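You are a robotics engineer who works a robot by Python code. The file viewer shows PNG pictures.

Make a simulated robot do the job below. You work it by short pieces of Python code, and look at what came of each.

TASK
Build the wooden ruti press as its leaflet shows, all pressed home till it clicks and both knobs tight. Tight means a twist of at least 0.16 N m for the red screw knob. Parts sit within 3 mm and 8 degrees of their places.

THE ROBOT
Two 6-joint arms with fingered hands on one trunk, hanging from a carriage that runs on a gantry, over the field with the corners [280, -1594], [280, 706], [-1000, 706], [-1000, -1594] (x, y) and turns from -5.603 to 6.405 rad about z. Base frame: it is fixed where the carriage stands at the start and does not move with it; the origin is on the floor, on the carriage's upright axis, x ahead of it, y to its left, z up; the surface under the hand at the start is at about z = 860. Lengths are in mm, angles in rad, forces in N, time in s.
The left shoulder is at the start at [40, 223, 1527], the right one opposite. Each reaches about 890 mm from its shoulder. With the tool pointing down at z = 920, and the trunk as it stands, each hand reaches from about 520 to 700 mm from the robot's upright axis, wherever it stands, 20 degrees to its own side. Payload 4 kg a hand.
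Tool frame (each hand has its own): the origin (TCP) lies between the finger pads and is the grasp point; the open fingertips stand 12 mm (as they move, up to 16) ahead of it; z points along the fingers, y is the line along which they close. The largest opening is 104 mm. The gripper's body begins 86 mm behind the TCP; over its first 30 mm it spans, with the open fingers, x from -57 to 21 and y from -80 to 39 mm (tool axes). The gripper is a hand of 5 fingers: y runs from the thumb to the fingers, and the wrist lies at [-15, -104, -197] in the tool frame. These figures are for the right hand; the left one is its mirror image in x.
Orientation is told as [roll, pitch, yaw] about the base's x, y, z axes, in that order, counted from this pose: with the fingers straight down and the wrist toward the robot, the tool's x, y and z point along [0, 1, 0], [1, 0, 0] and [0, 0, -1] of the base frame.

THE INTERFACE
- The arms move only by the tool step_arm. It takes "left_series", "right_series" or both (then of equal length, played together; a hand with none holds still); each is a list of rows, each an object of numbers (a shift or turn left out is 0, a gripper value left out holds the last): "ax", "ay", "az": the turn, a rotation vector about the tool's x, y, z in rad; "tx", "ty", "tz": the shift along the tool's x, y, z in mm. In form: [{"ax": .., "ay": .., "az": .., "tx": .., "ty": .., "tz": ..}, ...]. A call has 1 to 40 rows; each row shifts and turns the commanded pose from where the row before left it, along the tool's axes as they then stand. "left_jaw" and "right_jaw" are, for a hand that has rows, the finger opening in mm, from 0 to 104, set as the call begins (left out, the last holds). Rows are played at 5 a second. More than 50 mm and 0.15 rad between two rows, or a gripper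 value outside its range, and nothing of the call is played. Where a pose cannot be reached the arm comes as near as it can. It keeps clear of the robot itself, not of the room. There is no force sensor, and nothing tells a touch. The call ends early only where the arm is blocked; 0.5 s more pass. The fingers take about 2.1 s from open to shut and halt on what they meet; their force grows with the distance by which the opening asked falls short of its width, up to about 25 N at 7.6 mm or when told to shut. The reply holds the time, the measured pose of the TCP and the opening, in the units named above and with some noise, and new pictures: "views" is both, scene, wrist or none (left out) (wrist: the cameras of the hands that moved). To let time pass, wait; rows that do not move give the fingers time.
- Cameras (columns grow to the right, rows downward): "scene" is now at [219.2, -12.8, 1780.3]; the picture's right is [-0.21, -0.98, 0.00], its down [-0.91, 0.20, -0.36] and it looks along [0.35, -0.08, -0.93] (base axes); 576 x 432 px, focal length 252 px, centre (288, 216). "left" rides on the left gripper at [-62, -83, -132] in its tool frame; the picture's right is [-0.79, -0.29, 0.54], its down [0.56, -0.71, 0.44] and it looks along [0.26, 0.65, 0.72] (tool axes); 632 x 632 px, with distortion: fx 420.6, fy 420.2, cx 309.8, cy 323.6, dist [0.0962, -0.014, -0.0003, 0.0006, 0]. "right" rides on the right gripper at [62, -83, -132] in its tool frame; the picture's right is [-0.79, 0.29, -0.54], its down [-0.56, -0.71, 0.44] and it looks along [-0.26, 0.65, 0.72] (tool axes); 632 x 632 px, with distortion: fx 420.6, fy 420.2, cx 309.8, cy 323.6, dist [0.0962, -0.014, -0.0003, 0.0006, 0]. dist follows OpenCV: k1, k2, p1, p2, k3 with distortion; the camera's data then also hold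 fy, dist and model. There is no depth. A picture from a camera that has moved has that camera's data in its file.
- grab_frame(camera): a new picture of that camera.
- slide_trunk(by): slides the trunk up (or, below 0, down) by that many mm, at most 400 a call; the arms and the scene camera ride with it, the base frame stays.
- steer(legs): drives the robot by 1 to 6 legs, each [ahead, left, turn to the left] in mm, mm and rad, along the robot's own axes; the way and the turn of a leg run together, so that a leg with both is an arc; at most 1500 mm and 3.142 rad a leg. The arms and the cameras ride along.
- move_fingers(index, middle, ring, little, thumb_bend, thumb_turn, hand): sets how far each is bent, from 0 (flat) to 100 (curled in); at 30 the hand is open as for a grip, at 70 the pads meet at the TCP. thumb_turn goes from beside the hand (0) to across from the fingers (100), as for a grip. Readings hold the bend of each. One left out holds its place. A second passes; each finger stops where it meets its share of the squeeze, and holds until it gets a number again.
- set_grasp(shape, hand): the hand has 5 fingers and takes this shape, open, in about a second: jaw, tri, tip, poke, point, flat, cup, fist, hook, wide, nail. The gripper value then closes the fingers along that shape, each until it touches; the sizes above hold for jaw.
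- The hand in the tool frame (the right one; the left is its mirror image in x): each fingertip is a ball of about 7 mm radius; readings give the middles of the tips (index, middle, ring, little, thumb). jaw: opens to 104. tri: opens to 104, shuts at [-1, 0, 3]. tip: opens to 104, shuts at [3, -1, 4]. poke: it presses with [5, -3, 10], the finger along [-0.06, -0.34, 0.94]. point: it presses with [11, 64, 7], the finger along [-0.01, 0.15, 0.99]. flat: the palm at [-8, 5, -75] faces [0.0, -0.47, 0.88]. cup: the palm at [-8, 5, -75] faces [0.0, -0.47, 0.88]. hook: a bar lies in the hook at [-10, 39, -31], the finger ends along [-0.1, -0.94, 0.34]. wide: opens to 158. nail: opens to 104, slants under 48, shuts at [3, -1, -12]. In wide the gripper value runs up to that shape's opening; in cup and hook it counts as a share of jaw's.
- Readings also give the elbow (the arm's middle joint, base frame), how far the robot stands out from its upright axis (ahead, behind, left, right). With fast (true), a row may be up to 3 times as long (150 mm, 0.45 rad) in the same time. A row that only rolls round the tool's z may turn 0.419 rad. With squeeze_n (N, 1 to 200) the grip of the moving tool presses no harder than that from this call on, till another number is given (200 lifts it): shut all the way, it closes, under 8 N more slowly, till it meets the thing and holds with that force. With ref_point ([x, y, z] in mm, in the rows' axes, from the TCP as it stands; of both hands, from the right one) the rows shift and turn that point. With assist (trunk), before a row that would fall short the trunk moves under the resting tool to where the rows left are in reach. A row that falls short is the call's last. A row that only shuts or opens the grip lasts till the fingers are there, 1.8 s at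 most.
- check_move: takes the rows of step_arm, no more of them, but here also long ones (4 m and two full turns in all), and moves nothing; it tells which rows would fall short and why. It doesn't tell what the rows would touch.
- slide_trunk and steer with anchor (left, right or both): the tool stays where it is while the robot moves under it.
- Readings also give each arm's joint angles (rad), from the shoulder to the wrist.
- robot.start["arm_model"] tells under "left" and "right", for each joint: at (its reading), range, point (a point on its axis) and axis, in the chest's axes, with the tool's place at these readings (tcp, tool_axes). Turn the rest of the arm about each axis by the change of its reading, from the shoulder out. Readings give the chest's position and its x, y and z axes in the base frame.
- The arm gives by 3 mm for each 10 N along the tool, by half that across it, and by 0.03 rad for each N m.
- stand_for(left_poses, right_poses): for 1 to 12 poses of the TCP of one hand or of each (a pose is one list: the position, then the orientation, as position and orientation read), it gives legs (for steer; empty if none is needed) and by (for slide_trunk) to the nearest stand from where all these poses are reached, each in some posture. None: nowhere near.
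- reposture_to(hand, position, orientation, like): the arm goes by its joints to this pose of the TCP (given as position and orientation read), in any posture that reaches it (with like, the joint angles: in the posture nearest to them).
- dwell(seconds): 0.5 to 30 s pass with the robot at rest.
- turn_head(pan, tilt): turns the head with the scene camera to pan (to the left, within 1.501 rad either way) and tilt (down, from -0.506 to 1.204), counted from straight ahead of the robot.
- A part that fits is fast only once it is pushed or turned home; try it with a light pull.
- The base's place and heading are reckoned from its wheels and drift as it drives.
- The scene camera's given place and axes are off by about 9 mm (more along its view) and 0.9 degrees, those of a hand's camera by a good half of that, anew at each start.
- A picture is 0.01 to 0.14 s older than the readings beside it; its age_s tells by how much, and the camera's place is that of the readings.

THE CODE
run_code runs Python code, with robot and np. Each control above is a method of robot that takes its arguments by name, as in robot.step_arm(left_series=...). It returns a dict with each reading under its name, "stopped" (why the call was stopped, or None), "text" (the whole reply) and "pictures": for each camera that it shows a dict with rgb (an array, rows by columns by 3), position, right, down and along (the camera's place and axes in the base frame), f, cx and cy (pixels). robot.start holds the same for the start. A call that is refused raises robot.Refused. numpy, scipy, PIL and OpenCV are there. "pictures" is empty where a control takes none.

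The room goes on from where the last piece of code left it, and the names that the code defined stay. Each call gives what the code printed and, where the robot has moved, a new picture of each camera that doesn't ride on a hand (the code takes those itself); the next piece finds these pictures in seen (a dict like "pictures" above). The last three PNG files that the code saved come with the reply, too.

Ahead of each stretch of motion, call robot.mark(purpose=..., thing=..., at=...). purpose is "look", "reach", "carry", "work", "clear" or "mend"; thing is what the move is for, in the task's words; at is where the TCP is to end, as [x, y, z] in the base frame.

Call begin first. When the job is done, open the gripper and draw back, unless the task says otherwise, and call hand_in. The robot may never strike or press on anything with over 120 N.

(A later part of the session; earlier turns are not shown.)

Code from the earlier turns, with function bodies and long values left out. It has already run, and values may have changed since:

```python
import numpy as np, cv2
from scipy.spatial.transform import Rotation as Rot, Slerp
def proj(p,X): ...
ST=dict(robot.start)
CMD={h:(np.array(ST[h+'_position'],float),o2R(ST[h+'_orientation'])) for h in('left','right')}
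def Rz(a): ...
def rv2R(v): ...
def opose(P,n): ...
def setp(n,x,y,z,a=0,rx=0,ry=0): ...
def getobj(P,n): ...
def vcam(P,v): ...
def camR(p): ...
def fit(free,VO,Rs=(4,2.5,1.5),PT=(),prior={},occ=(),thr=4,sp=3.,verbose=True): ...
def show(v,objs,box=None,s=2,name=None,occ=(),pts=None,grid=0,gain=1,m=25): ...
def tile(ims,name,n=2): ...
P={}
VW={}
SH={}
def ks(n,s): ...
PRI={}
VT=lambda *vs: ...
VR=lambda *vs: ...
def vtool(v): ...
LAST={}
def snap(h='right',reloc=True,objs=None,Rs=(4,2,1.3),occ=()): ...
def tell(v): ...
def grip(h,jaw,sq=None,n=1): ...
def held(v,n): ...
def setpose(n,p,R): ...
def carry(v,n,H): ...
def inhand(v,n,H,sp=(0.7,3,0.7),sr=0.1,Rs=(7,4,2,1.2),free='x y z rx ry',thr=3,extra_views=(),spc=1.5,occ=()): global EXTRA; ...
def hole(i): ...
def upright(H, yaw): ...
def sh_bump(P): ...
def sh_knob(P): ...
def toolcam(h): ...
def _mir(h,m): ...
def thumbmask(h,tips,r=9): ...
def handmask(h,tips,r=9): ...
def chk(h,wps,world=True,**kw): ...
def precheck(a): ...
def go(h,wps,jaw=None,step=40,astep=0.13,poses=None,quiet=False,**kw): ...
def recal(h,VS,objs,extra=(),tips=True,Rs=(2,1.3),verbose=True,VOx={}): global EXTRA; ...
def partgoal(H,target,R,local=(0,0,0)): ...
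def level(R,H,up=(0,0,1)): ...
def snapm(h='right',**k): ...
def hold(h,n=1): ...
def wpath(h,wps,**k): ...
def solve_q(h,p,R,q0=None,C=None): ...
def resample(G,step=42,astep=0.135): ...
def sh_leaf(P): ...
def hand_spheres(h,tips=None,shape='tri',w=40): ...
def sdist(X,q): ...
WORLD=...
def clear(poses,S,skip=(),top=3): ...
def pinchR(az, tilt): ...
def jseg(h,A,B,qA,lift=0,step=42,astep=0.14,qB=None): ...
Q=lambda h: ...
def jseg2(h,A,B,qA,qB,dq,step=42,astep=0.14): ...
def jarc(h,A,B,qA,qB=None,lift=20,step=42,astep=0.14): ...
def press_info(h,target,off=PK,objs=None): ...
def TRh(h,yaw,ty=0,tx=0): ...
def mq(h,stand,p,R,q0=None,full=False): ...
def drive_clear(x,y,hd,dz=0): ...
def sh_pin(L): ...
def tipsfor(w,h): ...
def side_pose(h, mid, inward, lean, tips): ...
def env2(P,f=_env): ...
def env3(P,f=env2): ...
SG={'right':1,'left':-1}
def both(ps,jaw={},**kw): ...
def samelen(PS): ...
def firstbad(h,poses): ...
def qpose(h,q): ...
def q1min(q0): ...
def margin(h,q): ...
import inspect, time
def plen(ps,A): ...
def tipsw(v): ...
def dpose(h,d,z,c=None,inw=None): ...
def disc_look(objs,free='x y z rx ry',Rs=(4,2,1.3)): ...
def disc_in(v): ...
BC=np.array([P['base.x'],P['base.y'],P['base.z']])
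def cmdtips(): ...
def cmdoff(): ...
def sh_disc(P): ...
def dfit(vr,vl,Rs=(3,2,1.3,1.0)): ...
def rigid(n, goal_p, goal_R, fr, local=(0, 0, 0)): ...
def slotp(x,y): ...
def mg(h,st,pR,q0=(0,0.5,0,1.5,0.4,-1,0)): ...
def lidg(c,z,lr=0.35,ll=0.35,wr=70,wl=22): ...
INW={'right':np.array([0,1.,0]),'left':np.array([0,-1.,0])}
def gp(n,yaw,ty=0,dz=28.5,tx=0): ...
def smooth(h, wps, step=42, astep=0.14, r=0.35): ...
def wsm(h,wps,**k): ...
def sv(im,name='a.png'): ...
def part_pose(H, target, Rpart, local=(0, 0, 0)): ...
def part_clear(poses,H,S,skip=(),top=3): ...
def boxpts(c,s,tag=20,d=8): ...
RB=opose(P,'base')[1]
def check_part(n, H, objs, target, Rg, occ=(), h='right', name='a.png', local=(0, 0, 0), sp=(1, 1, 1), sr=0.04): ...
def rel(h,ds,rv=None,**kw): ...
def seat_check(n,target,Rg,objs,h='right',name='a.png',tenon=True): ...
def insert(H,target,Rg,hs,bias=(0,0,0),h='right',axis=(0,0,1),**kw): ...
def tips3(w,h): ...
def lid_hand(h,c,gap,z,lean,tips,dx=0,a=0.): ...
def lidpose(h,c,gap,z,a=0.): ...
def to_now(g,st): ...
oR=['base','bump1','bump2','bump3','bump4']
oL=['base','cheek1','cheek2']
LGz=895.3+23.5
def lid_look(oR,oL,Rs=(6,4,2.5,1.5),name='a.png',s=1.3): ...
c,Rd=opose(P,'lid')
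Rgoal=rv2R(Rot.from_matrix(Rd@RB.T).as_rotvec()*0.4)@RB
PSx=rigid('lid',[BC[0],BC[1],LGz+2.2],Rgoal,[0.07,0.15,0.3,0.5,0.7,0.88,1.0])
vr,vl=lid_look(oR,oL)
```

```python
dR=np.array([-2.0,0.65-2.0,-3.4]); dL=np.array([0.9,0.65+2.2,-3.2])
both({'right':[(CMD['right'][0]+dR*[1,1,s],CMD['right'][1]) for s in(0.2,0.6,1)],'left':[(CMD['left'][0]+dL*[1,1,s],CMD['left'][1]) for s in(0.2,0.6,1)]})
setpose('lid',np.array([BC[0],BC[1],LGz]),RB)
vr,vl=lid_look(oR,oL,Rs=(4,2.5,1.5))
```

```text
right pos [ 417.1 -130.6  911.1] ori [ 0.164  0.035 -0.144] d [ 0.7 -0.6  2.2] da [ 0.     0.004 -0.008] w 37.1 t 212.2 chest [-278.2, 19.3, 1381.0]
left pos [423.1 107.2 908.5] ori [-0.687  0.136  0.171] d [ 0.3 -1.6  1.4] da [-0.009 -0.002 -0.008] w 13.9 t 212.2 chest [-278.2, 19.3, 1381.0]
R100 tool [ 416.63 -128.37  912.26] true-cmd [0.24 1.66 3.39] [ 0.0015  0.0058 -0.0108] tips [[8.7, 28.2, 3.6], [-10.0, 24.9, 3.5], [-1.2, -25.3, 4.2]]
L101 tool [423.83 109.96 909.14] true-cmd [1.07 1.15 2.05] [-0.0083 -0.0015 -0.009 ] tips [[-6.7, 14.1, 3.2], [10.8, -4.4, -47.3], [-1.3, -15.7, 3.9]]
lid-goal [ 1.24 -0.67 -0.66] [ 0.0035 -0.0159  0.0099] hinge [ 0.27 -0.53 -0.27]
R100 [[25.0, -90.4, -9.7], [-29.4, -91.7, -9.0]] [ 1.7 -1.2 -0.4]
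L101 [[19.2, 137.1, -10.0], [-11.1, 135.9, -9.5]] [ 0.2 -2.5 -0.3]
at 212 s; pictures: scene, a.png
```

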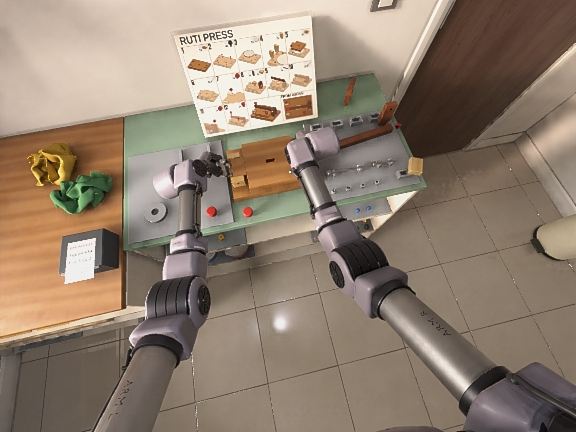

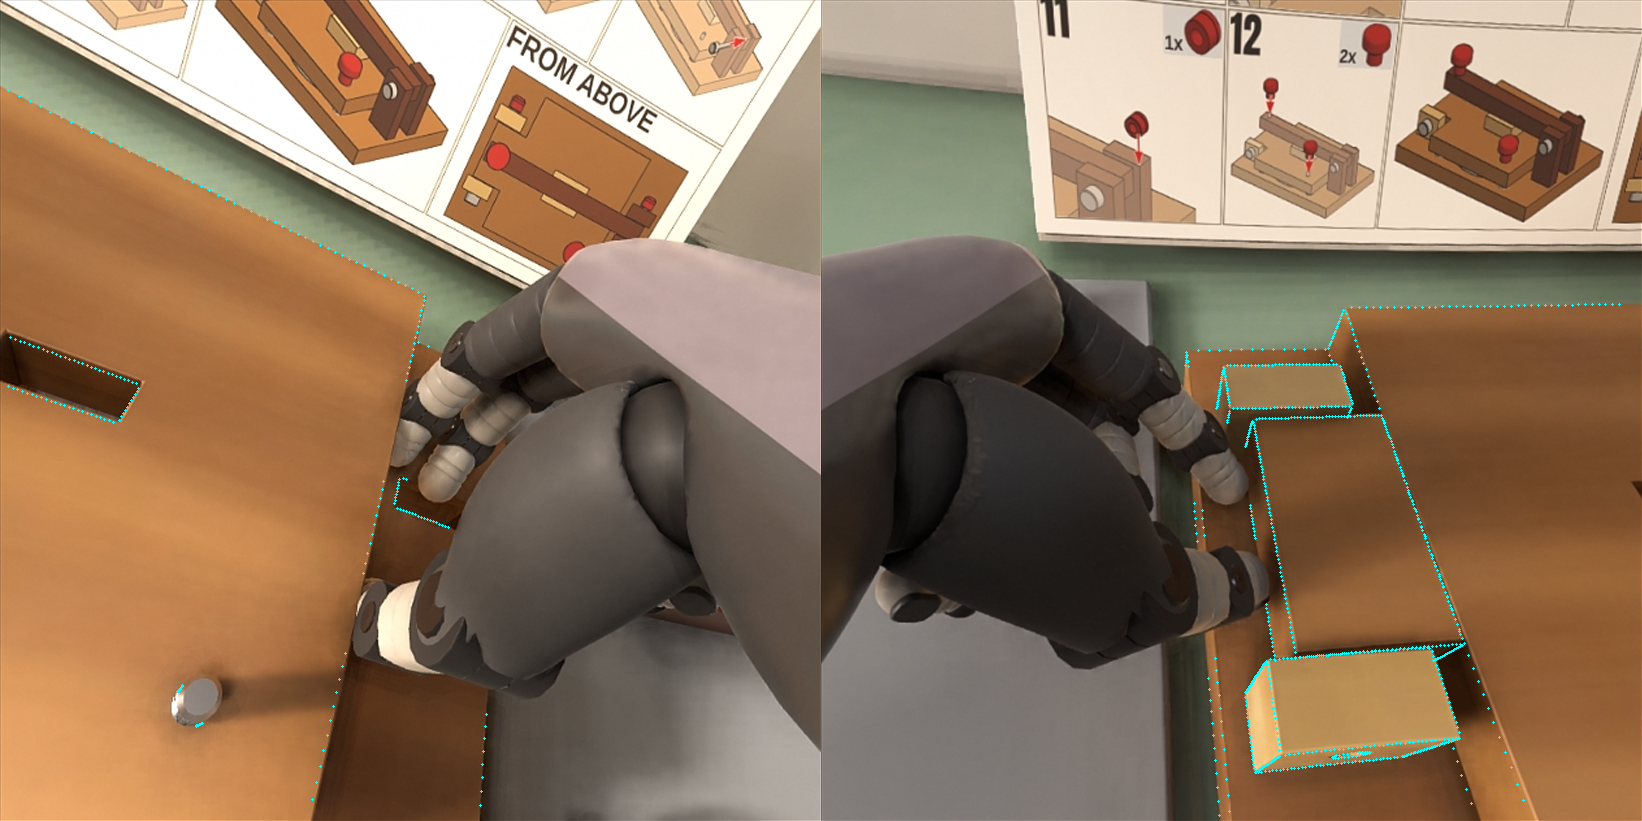

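```python
def lid_flat(vs,objs,Rs=(3,2,1.2),z=True):
    P['lid.rx']=P['lid.ry']=0.
    fit(ks('lid','x y z a' if z else 'x y a')+VT(*vs)+VR(*vs),{v:o+['lid'] for v,o in zip(vs,objs)},Rs=Rs,sp=2,prior=PRI)
    c,Rd=opose(P,'lid'); print('lid-goal',(c-[BC[0],BC[1],LGz]).round(2),Rot.from_matrix(Rd@RB.T).as_rotvec().round(4))
    for x in(-35,35): print('  hole end',x,(c+Rd@[x,115.1,-11.5]-slotp(x,115)-[0,0,20]).round(2))
setpose('lid',np.array([BC[0]+0.5,BC[1]-0.5,LGz]),Rz(0.005)@RB)
lid_flat([vr,vl],[oR,oL])
tile([show(vr,oR+['lid'],box=(0,200,400,632),s=2.1,gain=1.3),show(vl,oL+['lid'],box=(232,200,632,632),s=2.1,gain=1.5)],'a.png',2)
```

```text
edges {'L101': (984, 0.23), 'R100': (248, 0.3)} pts 
lid.x=420.83(0.09)  lid.y=-33.88(0.06)  lid.z=920.14(0.12)  lid.a=0.0071(0.0006)  R100.t0=0.46(0.18)  R100.t1=-0.35(0.18)  R100.t2=0.22(0.20)  L101.t0=0.16(0.10)  L101.t1=-2.66(0.14)  L101.t2=-0.17(0.10)  R100.r0=-0.0017(0.0010)  R100.r1=-0.0010(0.0010)  R100.r2=0.0028(0.0008)  L101.r0=0.0006(0.0009)  L101.r1=-0.0021(0.0007)  L101.r2=0.0046(0.0005)
lid-goal [ 0.64 -0.22  1.34] [0.     0.     0.0091]
  hole end -35 [-0.4  -0.44  1.33]
  hole end 35 [-0.4   0.19  1.33]
at 212 s; pictures: a.png
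```

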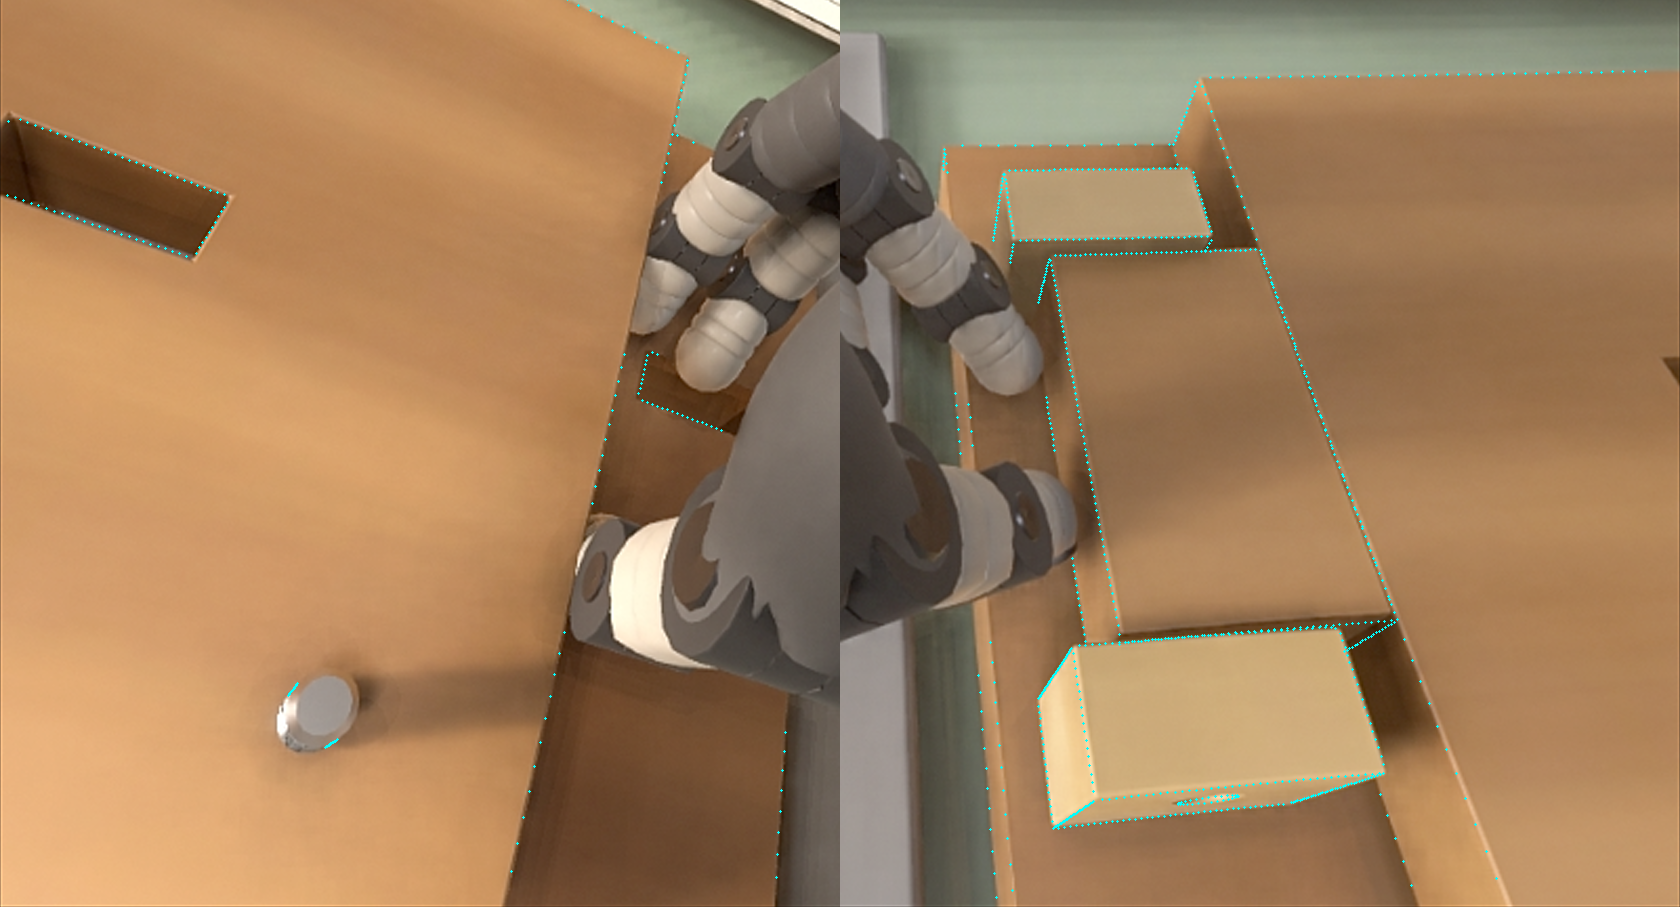

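```python
setpose('lid',np.array([BC[0]+1.2,BC[1]-0.6,919.1]),Rz(0.006)@RB)
lid_flat([vr,vl],[oR,oL],Rs=(2,1.5,1.2),z=False)
lid_flat([vr,vl],[oR,oL],Rs=(1.2,1.0),z=True)
tile([show(vr,oR+['lid'],box=(0,200,400,632),s=2.1,gain=1.3),show(vl,oL+['lid'],box=(262,240,552,612),s=2.44,gain=1.8)],'a.png',2)
```

```text
edges {'L101': (1016, 0.3), 'R100': (231, 0.2)} pts 
lid.x=421.88(0.07)  lid.y=-34.39(0.04)  lid.a=0.0039(0.0006)  R100.t0=1.27(0.16)  R100.t1=-0.51(0.17)  R100.t2=-0.72(0.16)  L101.t0=-0.07(0.10)  L101.t1=-2.82(0.13)  L101.t2=-0.45(0.10)  R100.r0=-0.0025(0.0010)  R100.r1=-0.0010(0.0010)  R100.r2=-0.0004(0.0008)  L101.r0=0.0013(0.0008)  L101.r1=-0.0043(0.0007)  L101.r2=0.0036(0.0005)
lid-goal [ 1.69 -0.73  0.3 ] [0.     0.     0.0059]
  hole end -35 [ 1.01 -0.84  0.29]
  hole end 35 [ 1.01 -0.43  0.29]
edges {'L101': (1011, 0.28), 'R100': (227, 0.2)} pts 
lid.x=421.74(0.08)  lid.y=-34.25(0.06)  lid.z=919.43(0.12)  lid.a=0.0032(0.0006)  R100.t0=1.09(0.17)  R100.t1=-0.36(0.18)  R100.t2=-0.42(0.19)  L101.t0=-0.10(0.10)  L101.t1=-2.66(0.15)  L101.t2=-0.46(0.10)  R100.r0=-0.0024(0.0010)  R100.r1=-0.0011(0.0010)  R100.r2=-0.0007(0.0008)  L101.r0=0.0003(0.0009)  L101.r1=-0.0044(0.0007)  L101.r2=0.0038(0.0005)
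lid-goal [ 1.54 -0.6   0.63] [0.     0.     0.0052]
  hole end -35 [ 0.95 -0.68  0.62]
  hole end 35 [ 0.95 -0.32  0.62]
at 212 s; pictures: a.png
```

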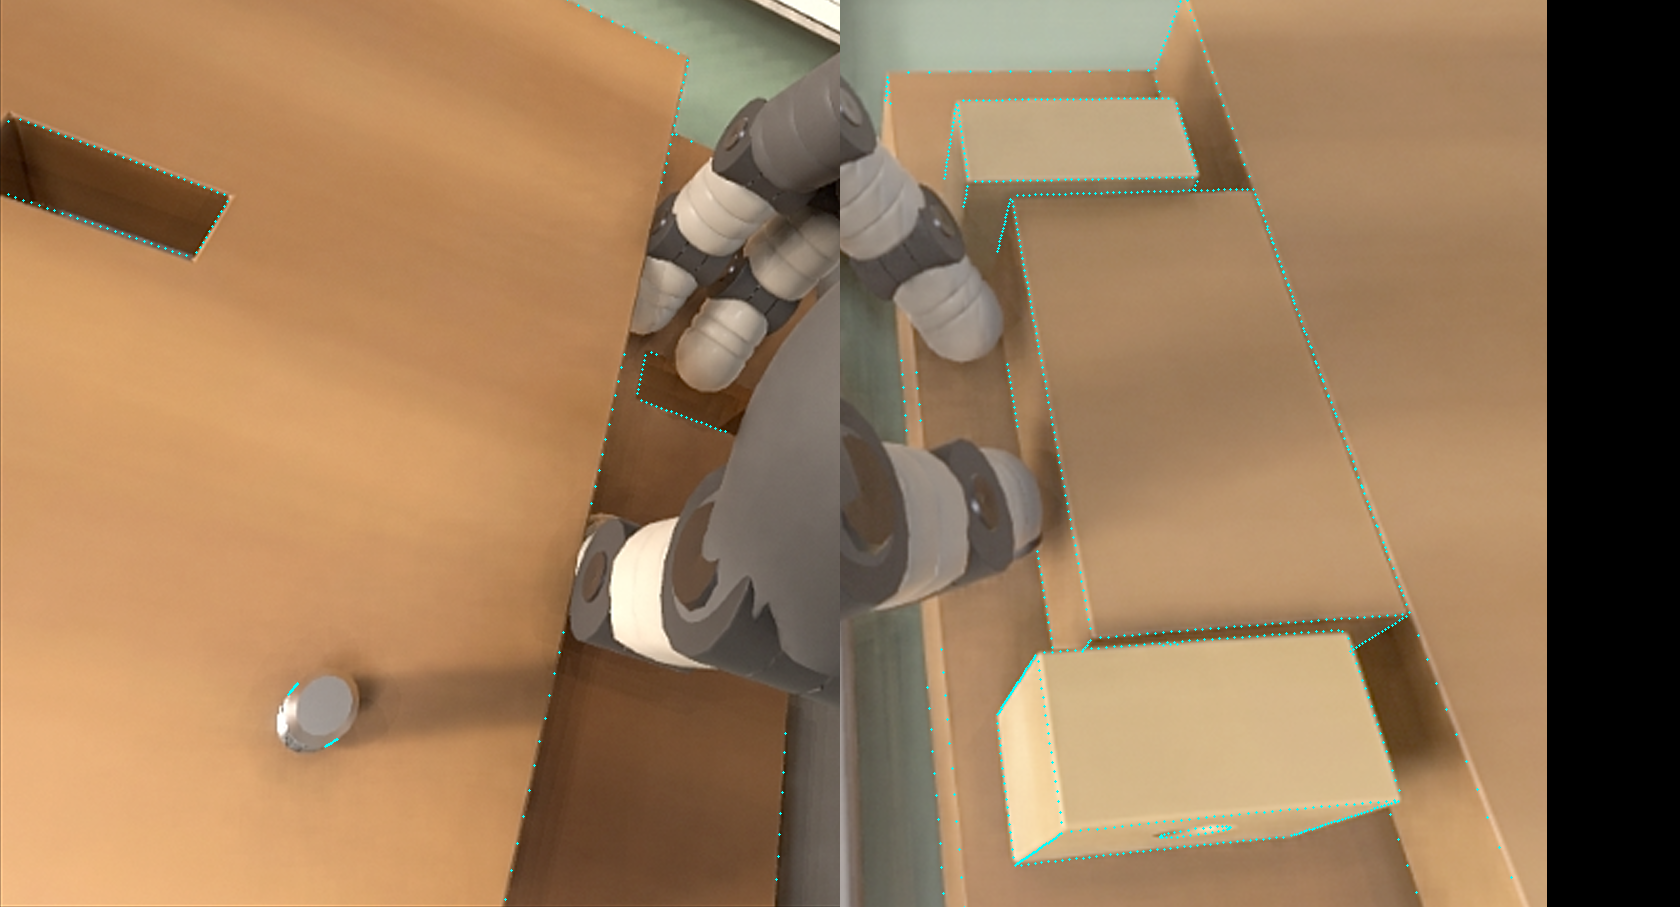

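```python
print(cmdoff())
dR=np.array([-2.4,1.1-1.0,2.8]); dL=np.array([-1.3,1.1+1.0,2.0])
both({'right':[(CMD['right'][0]+dR*s,CMD['right'][1]) for s in([0.3,0.3,1],1)],'left':[(CMD['left'][0]+dL*s,CMD['left'][1]) for s in([0.3,0.3,1],1)]})
def snap_lid(oR,oL):
    vs=[]
    for h,o in(('right',oR),('left',oL)):
        v=snap(h,reloc=False); vs.append(v)
        for i in range(3): PRI[v+'.t%d'%i]=(0,2.0)
        if h=='left': P[v+'.t1']=-2.6
        fit(VT(v)+VR(v),{v:o},Rs=(5,3,1.5),sp=2.5,prior=PRI,occ=['lid'],verbose=False)
    return vs
vr,vl=snap_lid(oR,oL)
setpose('lid',np.array([BC[0]+0.7,BC[1]-0.2,919.3]),Rz(0.002)@RB)
lid_flat([vr,vl],[oR,oL],Rs=(3,2,1.5,1.2),z=False); lid_flat([vr,vl],[oR,oL],Rs=(1.2,1.0),z=True)
tile([show(vr,oR+['lid'],box=(0,200,400,632),s=2.1,gain=1.3),show(vl,oL+['lid'],box=(262,240,552,612),s=2.44,gain=1.8)],'a.png',2); print(cmdoff())
```

```text
{'left': array([-0.3, -7. , -0.9]), 'right': array([ 0.1,  8.5, -2. ])}
right pos [ 414.3 -128.3  911.9] ori [ 0.166  0.04  -0.144] d [0.3 1.6 0.2] da [ 0.003  0.009 -0.008] w 37.1 t 213.0 chest [-278.4, 19.5, 1380.8]
left pos [420.4 108.1 908.8] ori [-0.687  0.136  0.171] d [-1.1 -2.8 -0.3] da [-0.009 -0.002 -0.008] w 14.6 t 213.0 chest [-278.4, 19.5, 1380.8]
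R102 tool [ 414.02 -127.71  911.92] true-cmd [0.03 2.22 0.25] [ 0.0011  0.008  -0.0107] tips [[8.0, 29.5, 4.3], [-10.0, 24.9, 3.5], [-1.2, -25.3, 4.2]]
L103 tool [421.99 110.56 908.67] true-cmd [ 0.53 -0.36 -0.42] [-0.007  -0.001  -0.0077] tips [[-6.7, 14.6, 4.1], [10.8, -4.4, -47.3], [-0.4, -16.4, 2.9]]
edges {'R102': (241, 0.18), 'L103': (977, 0.34)} pts 
lid.x=419.15(0.07)  lid.y=-32.89(0.04)  lid.a=-0.0071(0.0007)  R102.t0=-0.16(0.16)  R102.t1=-0.15(0.17)  R102.t2=0.01(0.15)  L103.t0=-0.32(0.11)  L103.t1=-1.85(0.13)  L103.t2=0.04(0.10)  R102.r0=-0.0013(0.0009)  R102.r1=-0.0018(0.0009)  R102.r2=-0.0006(0.0008)  L103.r0=-0.0001(0.0009)  L103.r1=-0.0045(0.0007)  L103.r2=0.0024(0.0005)
lid-goal [-1.04  0.77  0.5 ] [ 0.     0.    -0.005]
  hole end -35 [-0.46  1.04  0.49]
  hole end 35 [-0.46  0.69  0.49]
edges {'R102': (241, 0.18), 'L103': (971, 0.32)} pts 
lid.x=419.17(0.10)  lid.y=-32.92(0.07)  lid.z=919.25(0.15)  lid.a=-0.0074(0.0007)  R102.t0=-0.13(0.17)  R102.t1=-0.19(0.18)  R102.t2=-0.04(0.21)  L103.t0=-0.32(0.11)  L103.t1=-1.87(0.15)  L103.t2=-0.02(0.10)  R102.r0=-0.0012(0.0009)  R102.r1=-0.0018(0.0010)  R102.r2=-0.0006(0.0008)  L103.r0=-0.0000(0.0009)  L103.r1=-0.0048(0.0007)  L103.r2=0.0022(0.0005)
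lid-goal [-1.02  0.73  0.45] [ 0.      0.     -0.0054]
  hole end -35 [-0.4   1.02  0.44]
  hole end 35 [-0.4   0.64  0.44]
{'left': array([ 1.1, -5.9,  0.9]), 'right': array([0. , 6.4, 0.4])}
at 213 s; pictures: scene, a.png
```

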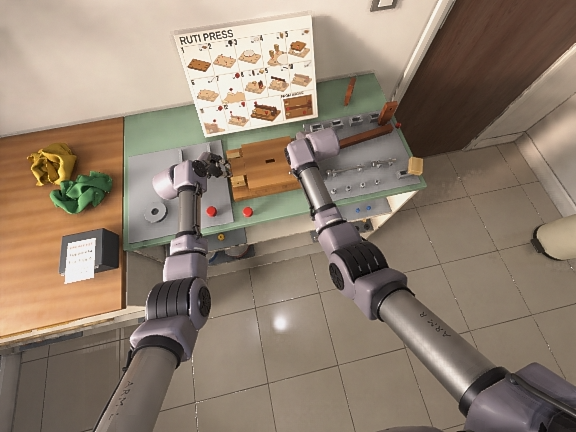

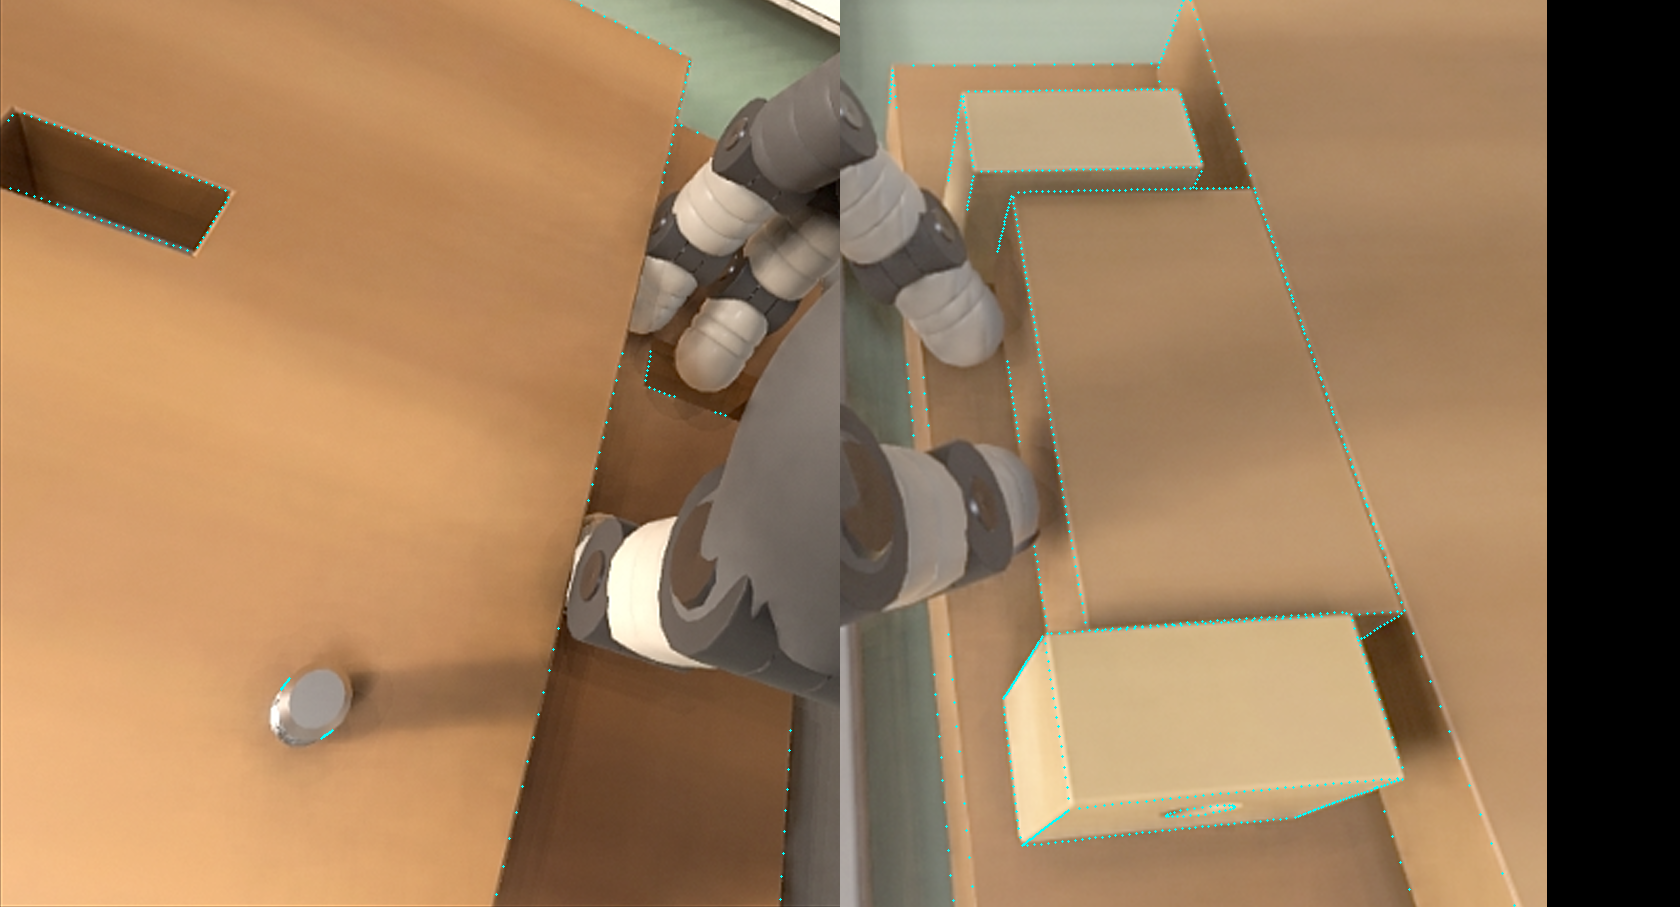

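```python
dR=np.array([1.4,-0.8,0]); dL=np.array([0.45,-0.8,0]); PSx={}
for h,d in(('right',dR),('left',dL)):
    p,R=CMD[h]; PSx[h]=[(p+d,R),(p+d,R),(p+d+[0,0,-1.3],R)]+[(p+d-INW[h]*u+[0,0,-1.3+u*0.12],R) for u in(2.5,5,7.5,10,12.5)]
both(PSx)
vr,vl=snap_lid(oR,oL)
setpose('lid',np.array([BC[0],BC[1],919.3]),RB)
lid_flat([vr,vl],[oR,oL],Rs=(3,2,1.5,1.2),z=False); lid_flat([vr,vl],[oR,oL],Rs=(1.2,1.0),z=True)
tile([show(vr,oR+['lid'],box=(0,200,400,632),s=2.1,gain=1.3),show(vl,oL+['lid'],box=(262,240,552,612),s=2.44,gain=1.8)],'a.png',2); print(cmdoff())
```

```text
right pos [ 414.5 -135.7  911.8] ori [ 0.178  0.038 -0.135] d [-0.9  7.5 -0.1] da [0.014 0.005 0.001] w 37.2 t 215.1 chest [-278.2, 19.5, 1380.8]
left pos [422.9 113.2 909.7] ori [-0.696  0.138  0.172] d [ 1.  -9.4  0.4] da [-0.018 -0.002 -0.006] w 14.3 t 215.1 chest [-278.2, 19.5, 1380.8]
R104 tool [ 414.67 -134.09  912.53] true-cmd [-0.72  9.13  0.65] [0.0127 0.007  0.0013] tips [[7.5, 26.1, 3.2], [-10.6, 25.2, 4.1], [-0.1, -27.0, 3.6]]
L105 tool [420.92 115.72 909.99] true-cmd [-0.99 -6.89  0.7 ] [-0.0194 -0.0027 -0.004 ] tips [[-6.7, 14.6, 4.1], [10.8, -4.4, -47.3], [-0.4, -16.4, 2.9]]
edges {'R104': (236, 0.15), 'L105': (854, 0.36)} pts 
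lid.x=419.66(0.07)  lid.y=-33.65(0.04)  lid.a=-0.0066(0.0006)  R104.t0=0.38(0.17)  R104.t1=-0.94(0.18)  R104.t2=0.45(0.16)  L105.t0=0.52(0.13)  L105.t1=-0.63(0.15)  L105.t2=1.23(0.13)  R104.r0=-0.0011(0.0010)  R104.r1=-0.0012(0.0010)  R104.r2=0.0001(0.0007)  L105.r0=-0.0008(0.0009)  L105.r1=-0.0034(0.0009)  L105.r2=-0.0022(0.0005)
lid-goal [-0.53  0.01  0.5 ] [ 0.      0.     -0.0046]
  hole end -35 [-0.    0.27  0.49]
  hole end 35 [-0.   -0.05  0.49]
edges {'R104': (230, 0.17), 'L105': (837, 0.27)} pts 
lid.x=419.31(0.09)  lid.y=-33.31(0.07)  lid.z=920.10(0.14)  lid.a=-0.0085(0.0006)  R104.t0=-0.00(0.19)  R104.t1=-0.47(0.19)  R104.t2=1.22(0.20)  L105.t0=0.52(0.14)  L105.t1=-0.31(0.16)  L105.t2=1.32(0.12)  R104.r0=-0.0012(0.0010)  R104.r1=-0.0013(0.0010)  R104.r2=-0.0011(0.0007)  L105.r0=-0.0029(0.0009)  L105.r1=-0.0030(0.0009)  L105.r2=-0.0018(0.0005)
lid-goal [-0.88  0.35  1.3 ] [ 0.      0.     -0.0065]
  hole end -35 [-0.13  0.67  1.3 ]
  hole end 35 [-0.13  0.21  1.3 ]
{'left': array([-0.8,  0.7,  0.3]), 'right': array([1.4, 1.1, 0.6])}
at 215 s; pictures: scene, a.png
```

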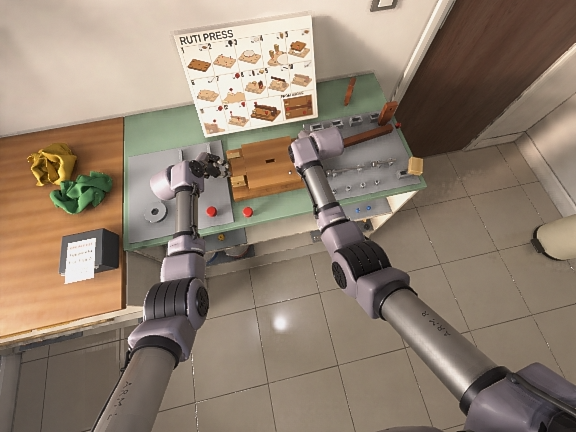

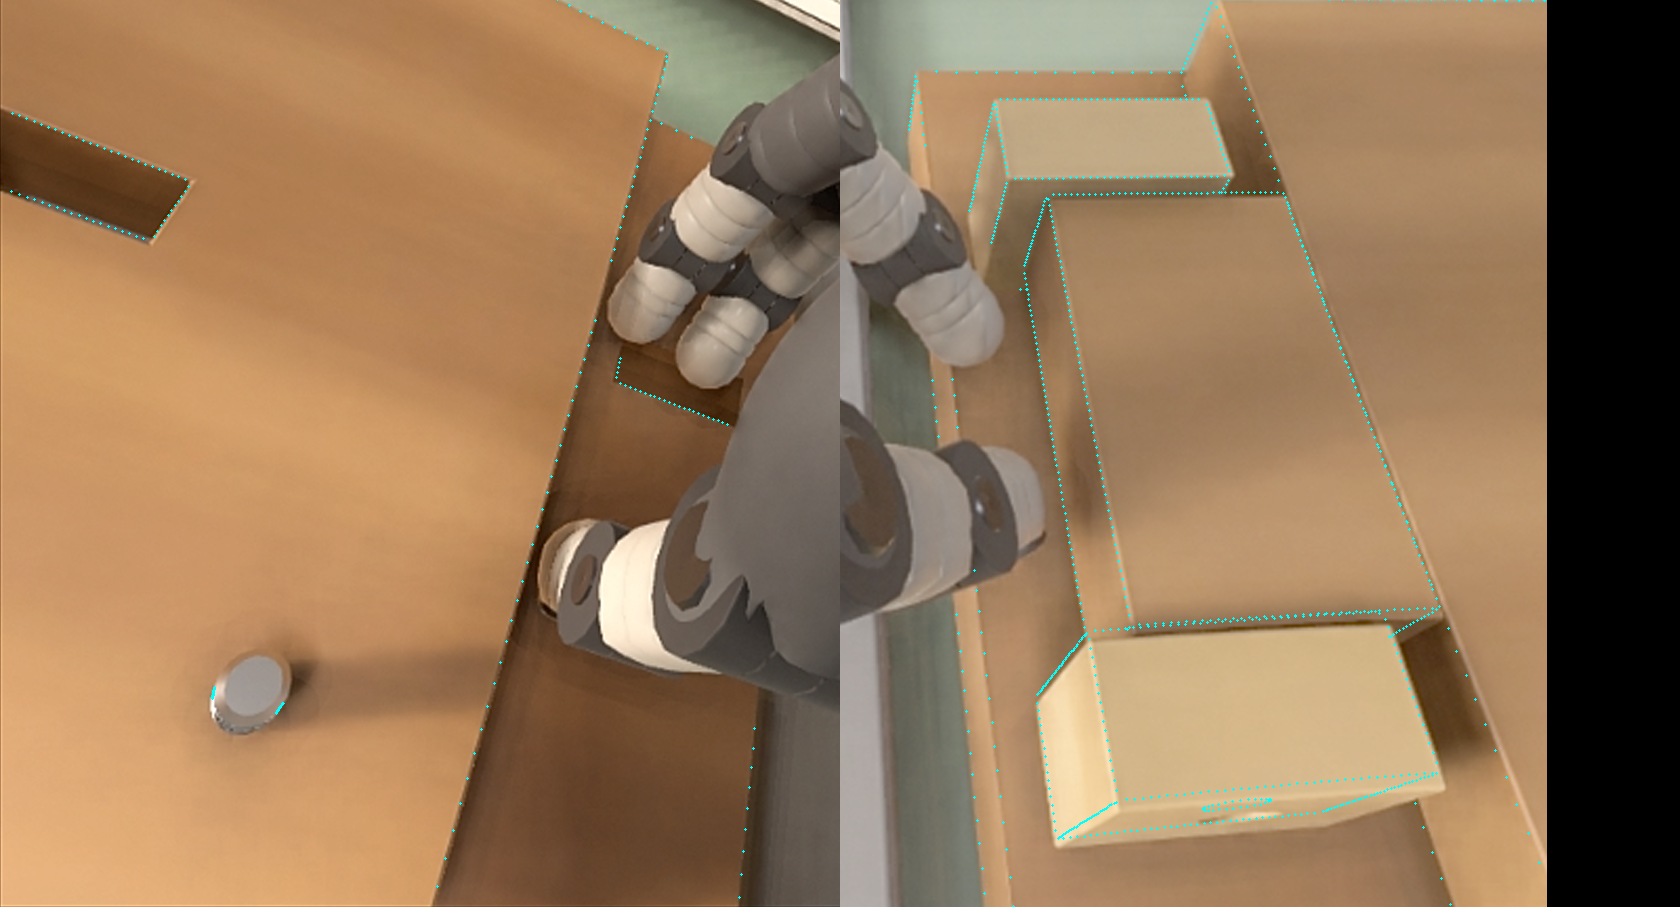

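```python
for k,k0 in zip(VT(vl)+VR(vl),VT('L103')+VR('L103')): P[k]=P[k0]
setpose('lid',np.array([BC[0],BC[1],919.3]),RB)
fit(VT(vl)+VR(vl),{vl:['cheek1','cheek2','base']},Rs=(10,7,4,2,1.3),sp=1.5,prior=PRI,occ=['lid'])
lid_flat([vr,vl],[oR,oL],Rs=(3,2,1.5,1.2),z=False); lid_flat([vr,vl],[oR,oL],Rs=(1.2,1.0),z=True)
tile([show(vr,oR+['lid'],box=(0,200,400,632),s=2.1,gain=1.3),show(vl,oL+['lid'],box=(262,240,552,612),s=2.44,gain=1.8)],'a.png',2)
```

```text
edges {'L105': (819, 0.31)} pts 
L105.t0=2.16(0.11)  L105.t1=-1.73(0.17)  L105.t2=-0.22(0.11)  L105.r0=0.0007(0.0011)  L105.r1=-0.0011(0.0007)  L105.r2=0.0026(0.0005)
edges {'R104': (232, 0.16), 'L105': (1079, 0.26)} pts 
lid.x=419.51(0.06)  lid.y=-33.69(0.04)  lid.a=-0.0053(0.0005)  R104.t0=0.31(0.17)  R104.t1=-1.10(0.17)  R104.t2=0.36(0.16)  L105.t0=1.99(0.10)  L105.t1=-2.06(0.13)  L105.t2=-0.30(0.10)  R104.r0=-0.0009(0.0010)  R104.r1=-0.0015(0.0010)  R104.r2=0.0012(0.0007)  L105.r0=0.0024(0.0008)  L105.r1=-0.0024(0.0007)  L105.r2=0.0031(0.0005)
lid-goal [-0.68 -0.03  0.5 ] [ 0.      0.     -0.0033]
  hole end -35 [-0.3   0.18  0.49]
  hole end 35 [-0.3  -0.05  0.49]
edges {'R104': (232, 0.19), 'L105': (1060, 0.25)} pts 
lid.x=419.40(0.08)  lid.y=-33.65(0.06)  lid.z=919.45(0.12)  lid.a=-0.0057(0.0006)  R104.t0=0.19(0.18)  R104.t1=-1.02(0.18)  R104.t2=0.48(0.20)  L105.t0=1.95(0.10)  L105.t1=-2.07(0.14)  L105.t2=-0.34(0.10)  R104.r0=-0.0010(0.0010)  R104.r1=-0.0016(0.0010)  R104.r2=0.0011(0.0007)  L105.r0=0.0023(0.0008)  L105.r1=-0.0027(0.0007)  L105.r2=0.0033(0.0005)
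lid-goal [-0.8   0.01  0.65] [ 0.      0.     -0.0037]
  hole end -35 [-0.37  0.24  0.64]
  hole end 35 [-0.37 -0.02  0.64]
at 215 s; pictures: a.png
```

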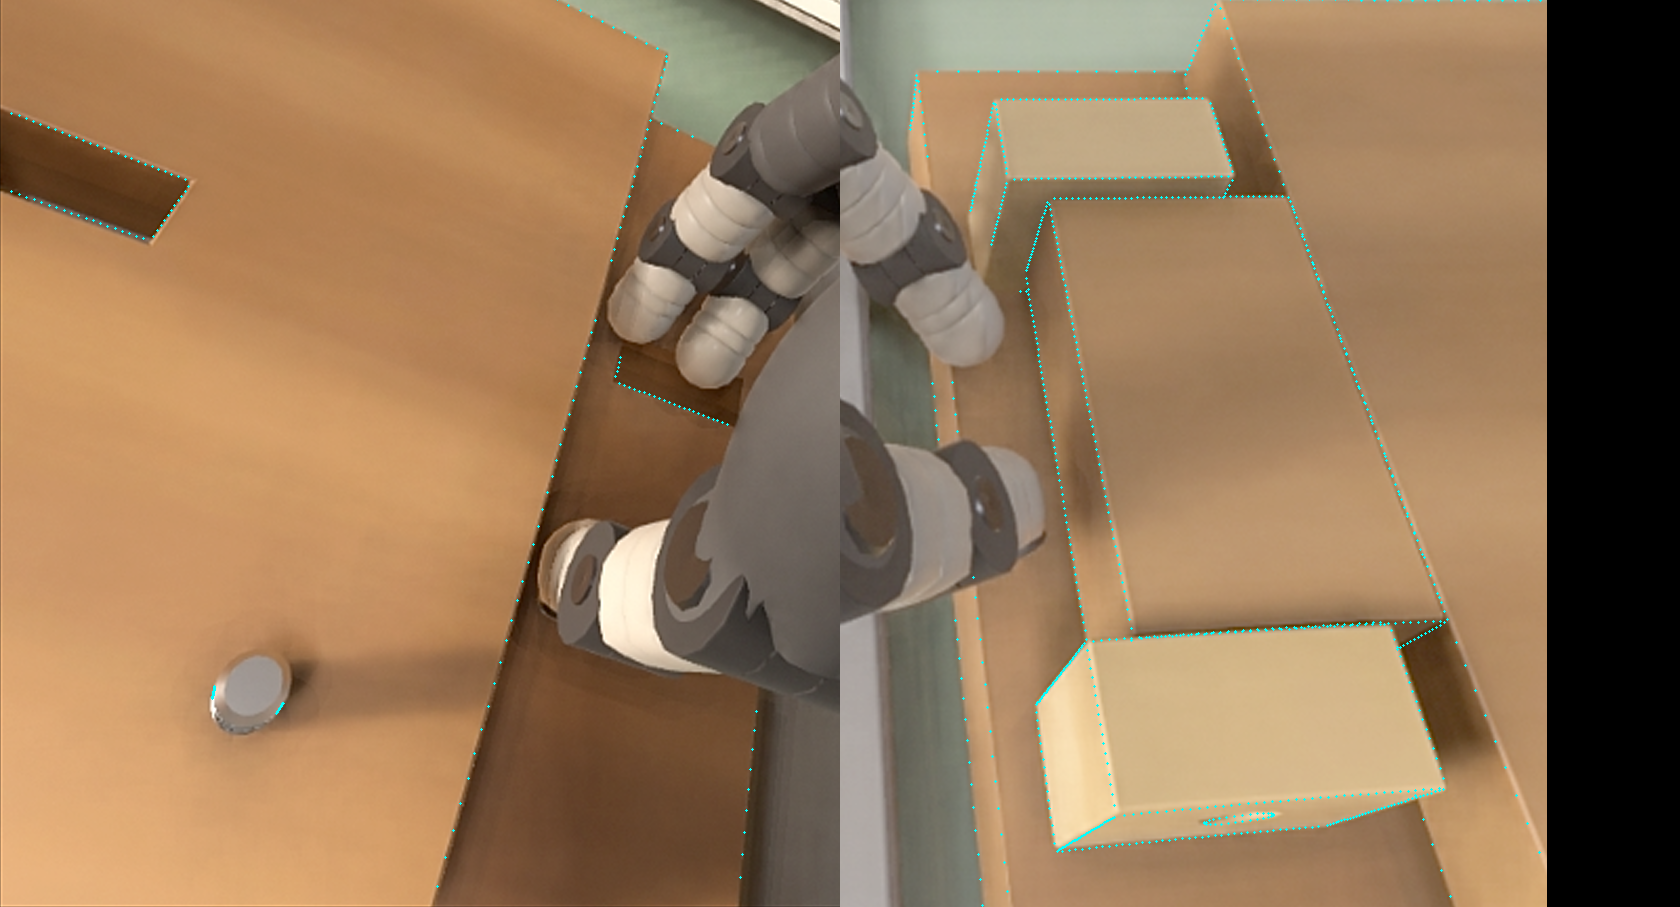

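```python
P['lid.z']=919.3; P['lid.x']=419.5; P['lid.y']=-33.68; WORLD.append('lid')
def redcount(v,X,r=14):
    c=vcam(P,v); d=(np.array(X)-c['position'])@camR(c)[:,2]
    if d<20: return None
    u=proj(c,[X])[0]; im=VW[v]['pic']['rgb'].astype(float)
    if not(0<=u[0]<im.shape[1] and 0<=u[1]<im.shape[0]): return None
    f=VW[v]['pic']['f']; k=int(r*f/d)+3; sub=im[max(0,int(u[1])-k):int(u[1])+k,max(0,int(u[0])-k):int(u[0])+k]
    n=((sub[...,0]>1.9*sub[...,1])&(sub[...,0]>1.9*sub[...,2])&(sub[...,0]>35)).sum()
    return int(n),u.round().tolist(),round(d)
for X in([640,26,868],[500,-530,868]):
    print(X,[(v,redcount(v,X)) for v in VW if redcount(v,X) and redcount(v,X)[0]>3])
```

```text
[640, 26, 868] [('R6', (24, [447.0, 73.0], 402)), ('R9', (289, [314.0, 612.0], 370)), ('R10', (244, [311.0, 608.0], 369)), ('R11', (182, [320.0, 610.0], 367)), ('R12', (161, [321.0, 610.0], 368)), ('R13', (172, [320.0, 609.0], 368)), ('R14', (150, [322.0, 587.0], 376)), ('R15', (172, [323.0, 604.0], 367)), ('R16', (172, [322.0, 604.0], 367)), ('R34', (4, [275.0, 384.0], 480)), ('L47', (105, [566.0, 270.0], 336))]
[500, -530, 868] [('S2', (21, [488.0, 213.0], 900)), ('S3', (22, [488.0, 213.0], 900)), ('S0', (17, [403.0, 208.0], 985)), ('S4', (20, [488.0, 213.0], 900)), ('R20', (107, [613.0, 183.0], 423)), ('R21', (119, [622.0, 173.0], 417)), ('S49', (19, [341.0, 199.0], 923)), ('S51', (21, [428.0, 77.0], 1131)), ('S52', (21, [428.0, 77.0], 1131)), ('S63', (23, [382.0, 126.0], 943)), ('S86', (27, [468.0, 130.0], 935)), ('S93', (18, [397.0, 124.0], 945))]
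at 215 s; pictures: none, as the robot has not moved
```

```python
def crop(v,X,k,s,gain=1.):
    u=proj(vcam(P,v),[X])[0]; im=VW[v]['pic']['rgb']; im=cv2.copyMakeBorder(im,k,k,k,k,cv2.BORDER_CONSTANT); x,y=int(u[0]),int(u[1])
    o=cv2.resize(im[y:y+2*k,x:x+2*k],None,fx=s,fy=s,interpolation=cv2.INTER_CUBIC); o=np.clip(o*gain,0,255).astype(np.uint8); cv2.putText(o,v,(5,25),0,0.9,(255,255,0),2); return o
tile([crop(v,[640,26,868],40,6.5,1.8) for v in('R6','R9','R14','L47')]+[crop(v,[500,-530,868],40,6.5,1.3) for v in('R20','R21')],'a.png',3)
tile([VW[v]['pic']['rgb'] for v in('R6','R9','L47','R21')],'b.png',2)
for j,q in enumerate(getobj(P,'env')): print(j,{k:(np.round(v,1).tolist() if not isinstance(v,str) else v) for k,v in q.items() if k!='R'})
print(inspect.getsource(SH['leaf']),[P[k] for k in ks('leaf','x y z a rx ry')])
```

```text
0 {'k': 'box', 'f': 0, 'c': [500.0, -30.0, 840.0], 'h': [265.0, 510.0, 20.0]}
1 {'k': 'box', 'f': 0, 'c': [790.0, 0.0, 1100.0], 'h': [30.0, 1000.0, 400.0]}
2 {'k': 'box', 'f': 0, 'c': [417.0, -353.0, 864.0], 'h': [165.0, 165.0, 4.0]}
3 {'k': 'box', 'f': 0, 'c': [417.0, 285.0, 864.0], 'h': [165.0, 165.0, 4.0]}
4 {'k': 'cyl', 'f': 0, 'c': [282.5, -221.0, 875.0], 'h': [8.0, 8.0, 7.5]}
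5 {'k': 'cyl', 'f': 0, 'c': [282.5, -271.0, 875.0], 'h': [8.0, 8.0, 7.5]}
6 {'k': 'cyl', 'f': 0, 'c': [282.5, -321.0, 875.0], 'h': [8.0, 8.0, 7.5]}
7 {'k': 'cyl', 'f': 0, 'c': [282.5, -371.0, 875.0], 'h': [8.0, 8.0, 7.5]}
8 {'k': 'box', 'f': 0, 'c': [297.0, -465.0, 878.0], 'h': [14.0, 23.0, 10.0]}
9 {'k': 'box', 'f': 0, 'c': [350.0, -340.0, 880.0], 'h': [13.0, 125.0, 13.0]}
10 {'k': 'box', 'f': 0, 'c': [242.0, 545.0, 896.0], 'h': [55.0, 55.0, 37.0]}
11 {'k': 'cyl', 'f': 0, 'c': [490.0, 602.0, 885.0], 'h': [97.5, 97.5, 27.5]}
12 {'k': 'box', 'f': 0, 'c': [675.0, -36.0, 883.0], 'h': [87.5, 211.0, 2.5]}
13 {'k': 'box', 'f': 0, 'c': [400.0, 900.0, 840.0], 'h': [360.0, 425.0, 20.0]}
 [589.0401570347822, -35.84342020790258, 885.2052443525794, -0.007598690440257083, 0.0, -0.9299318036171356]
at 215 s; pictures: a.png, b.png
```

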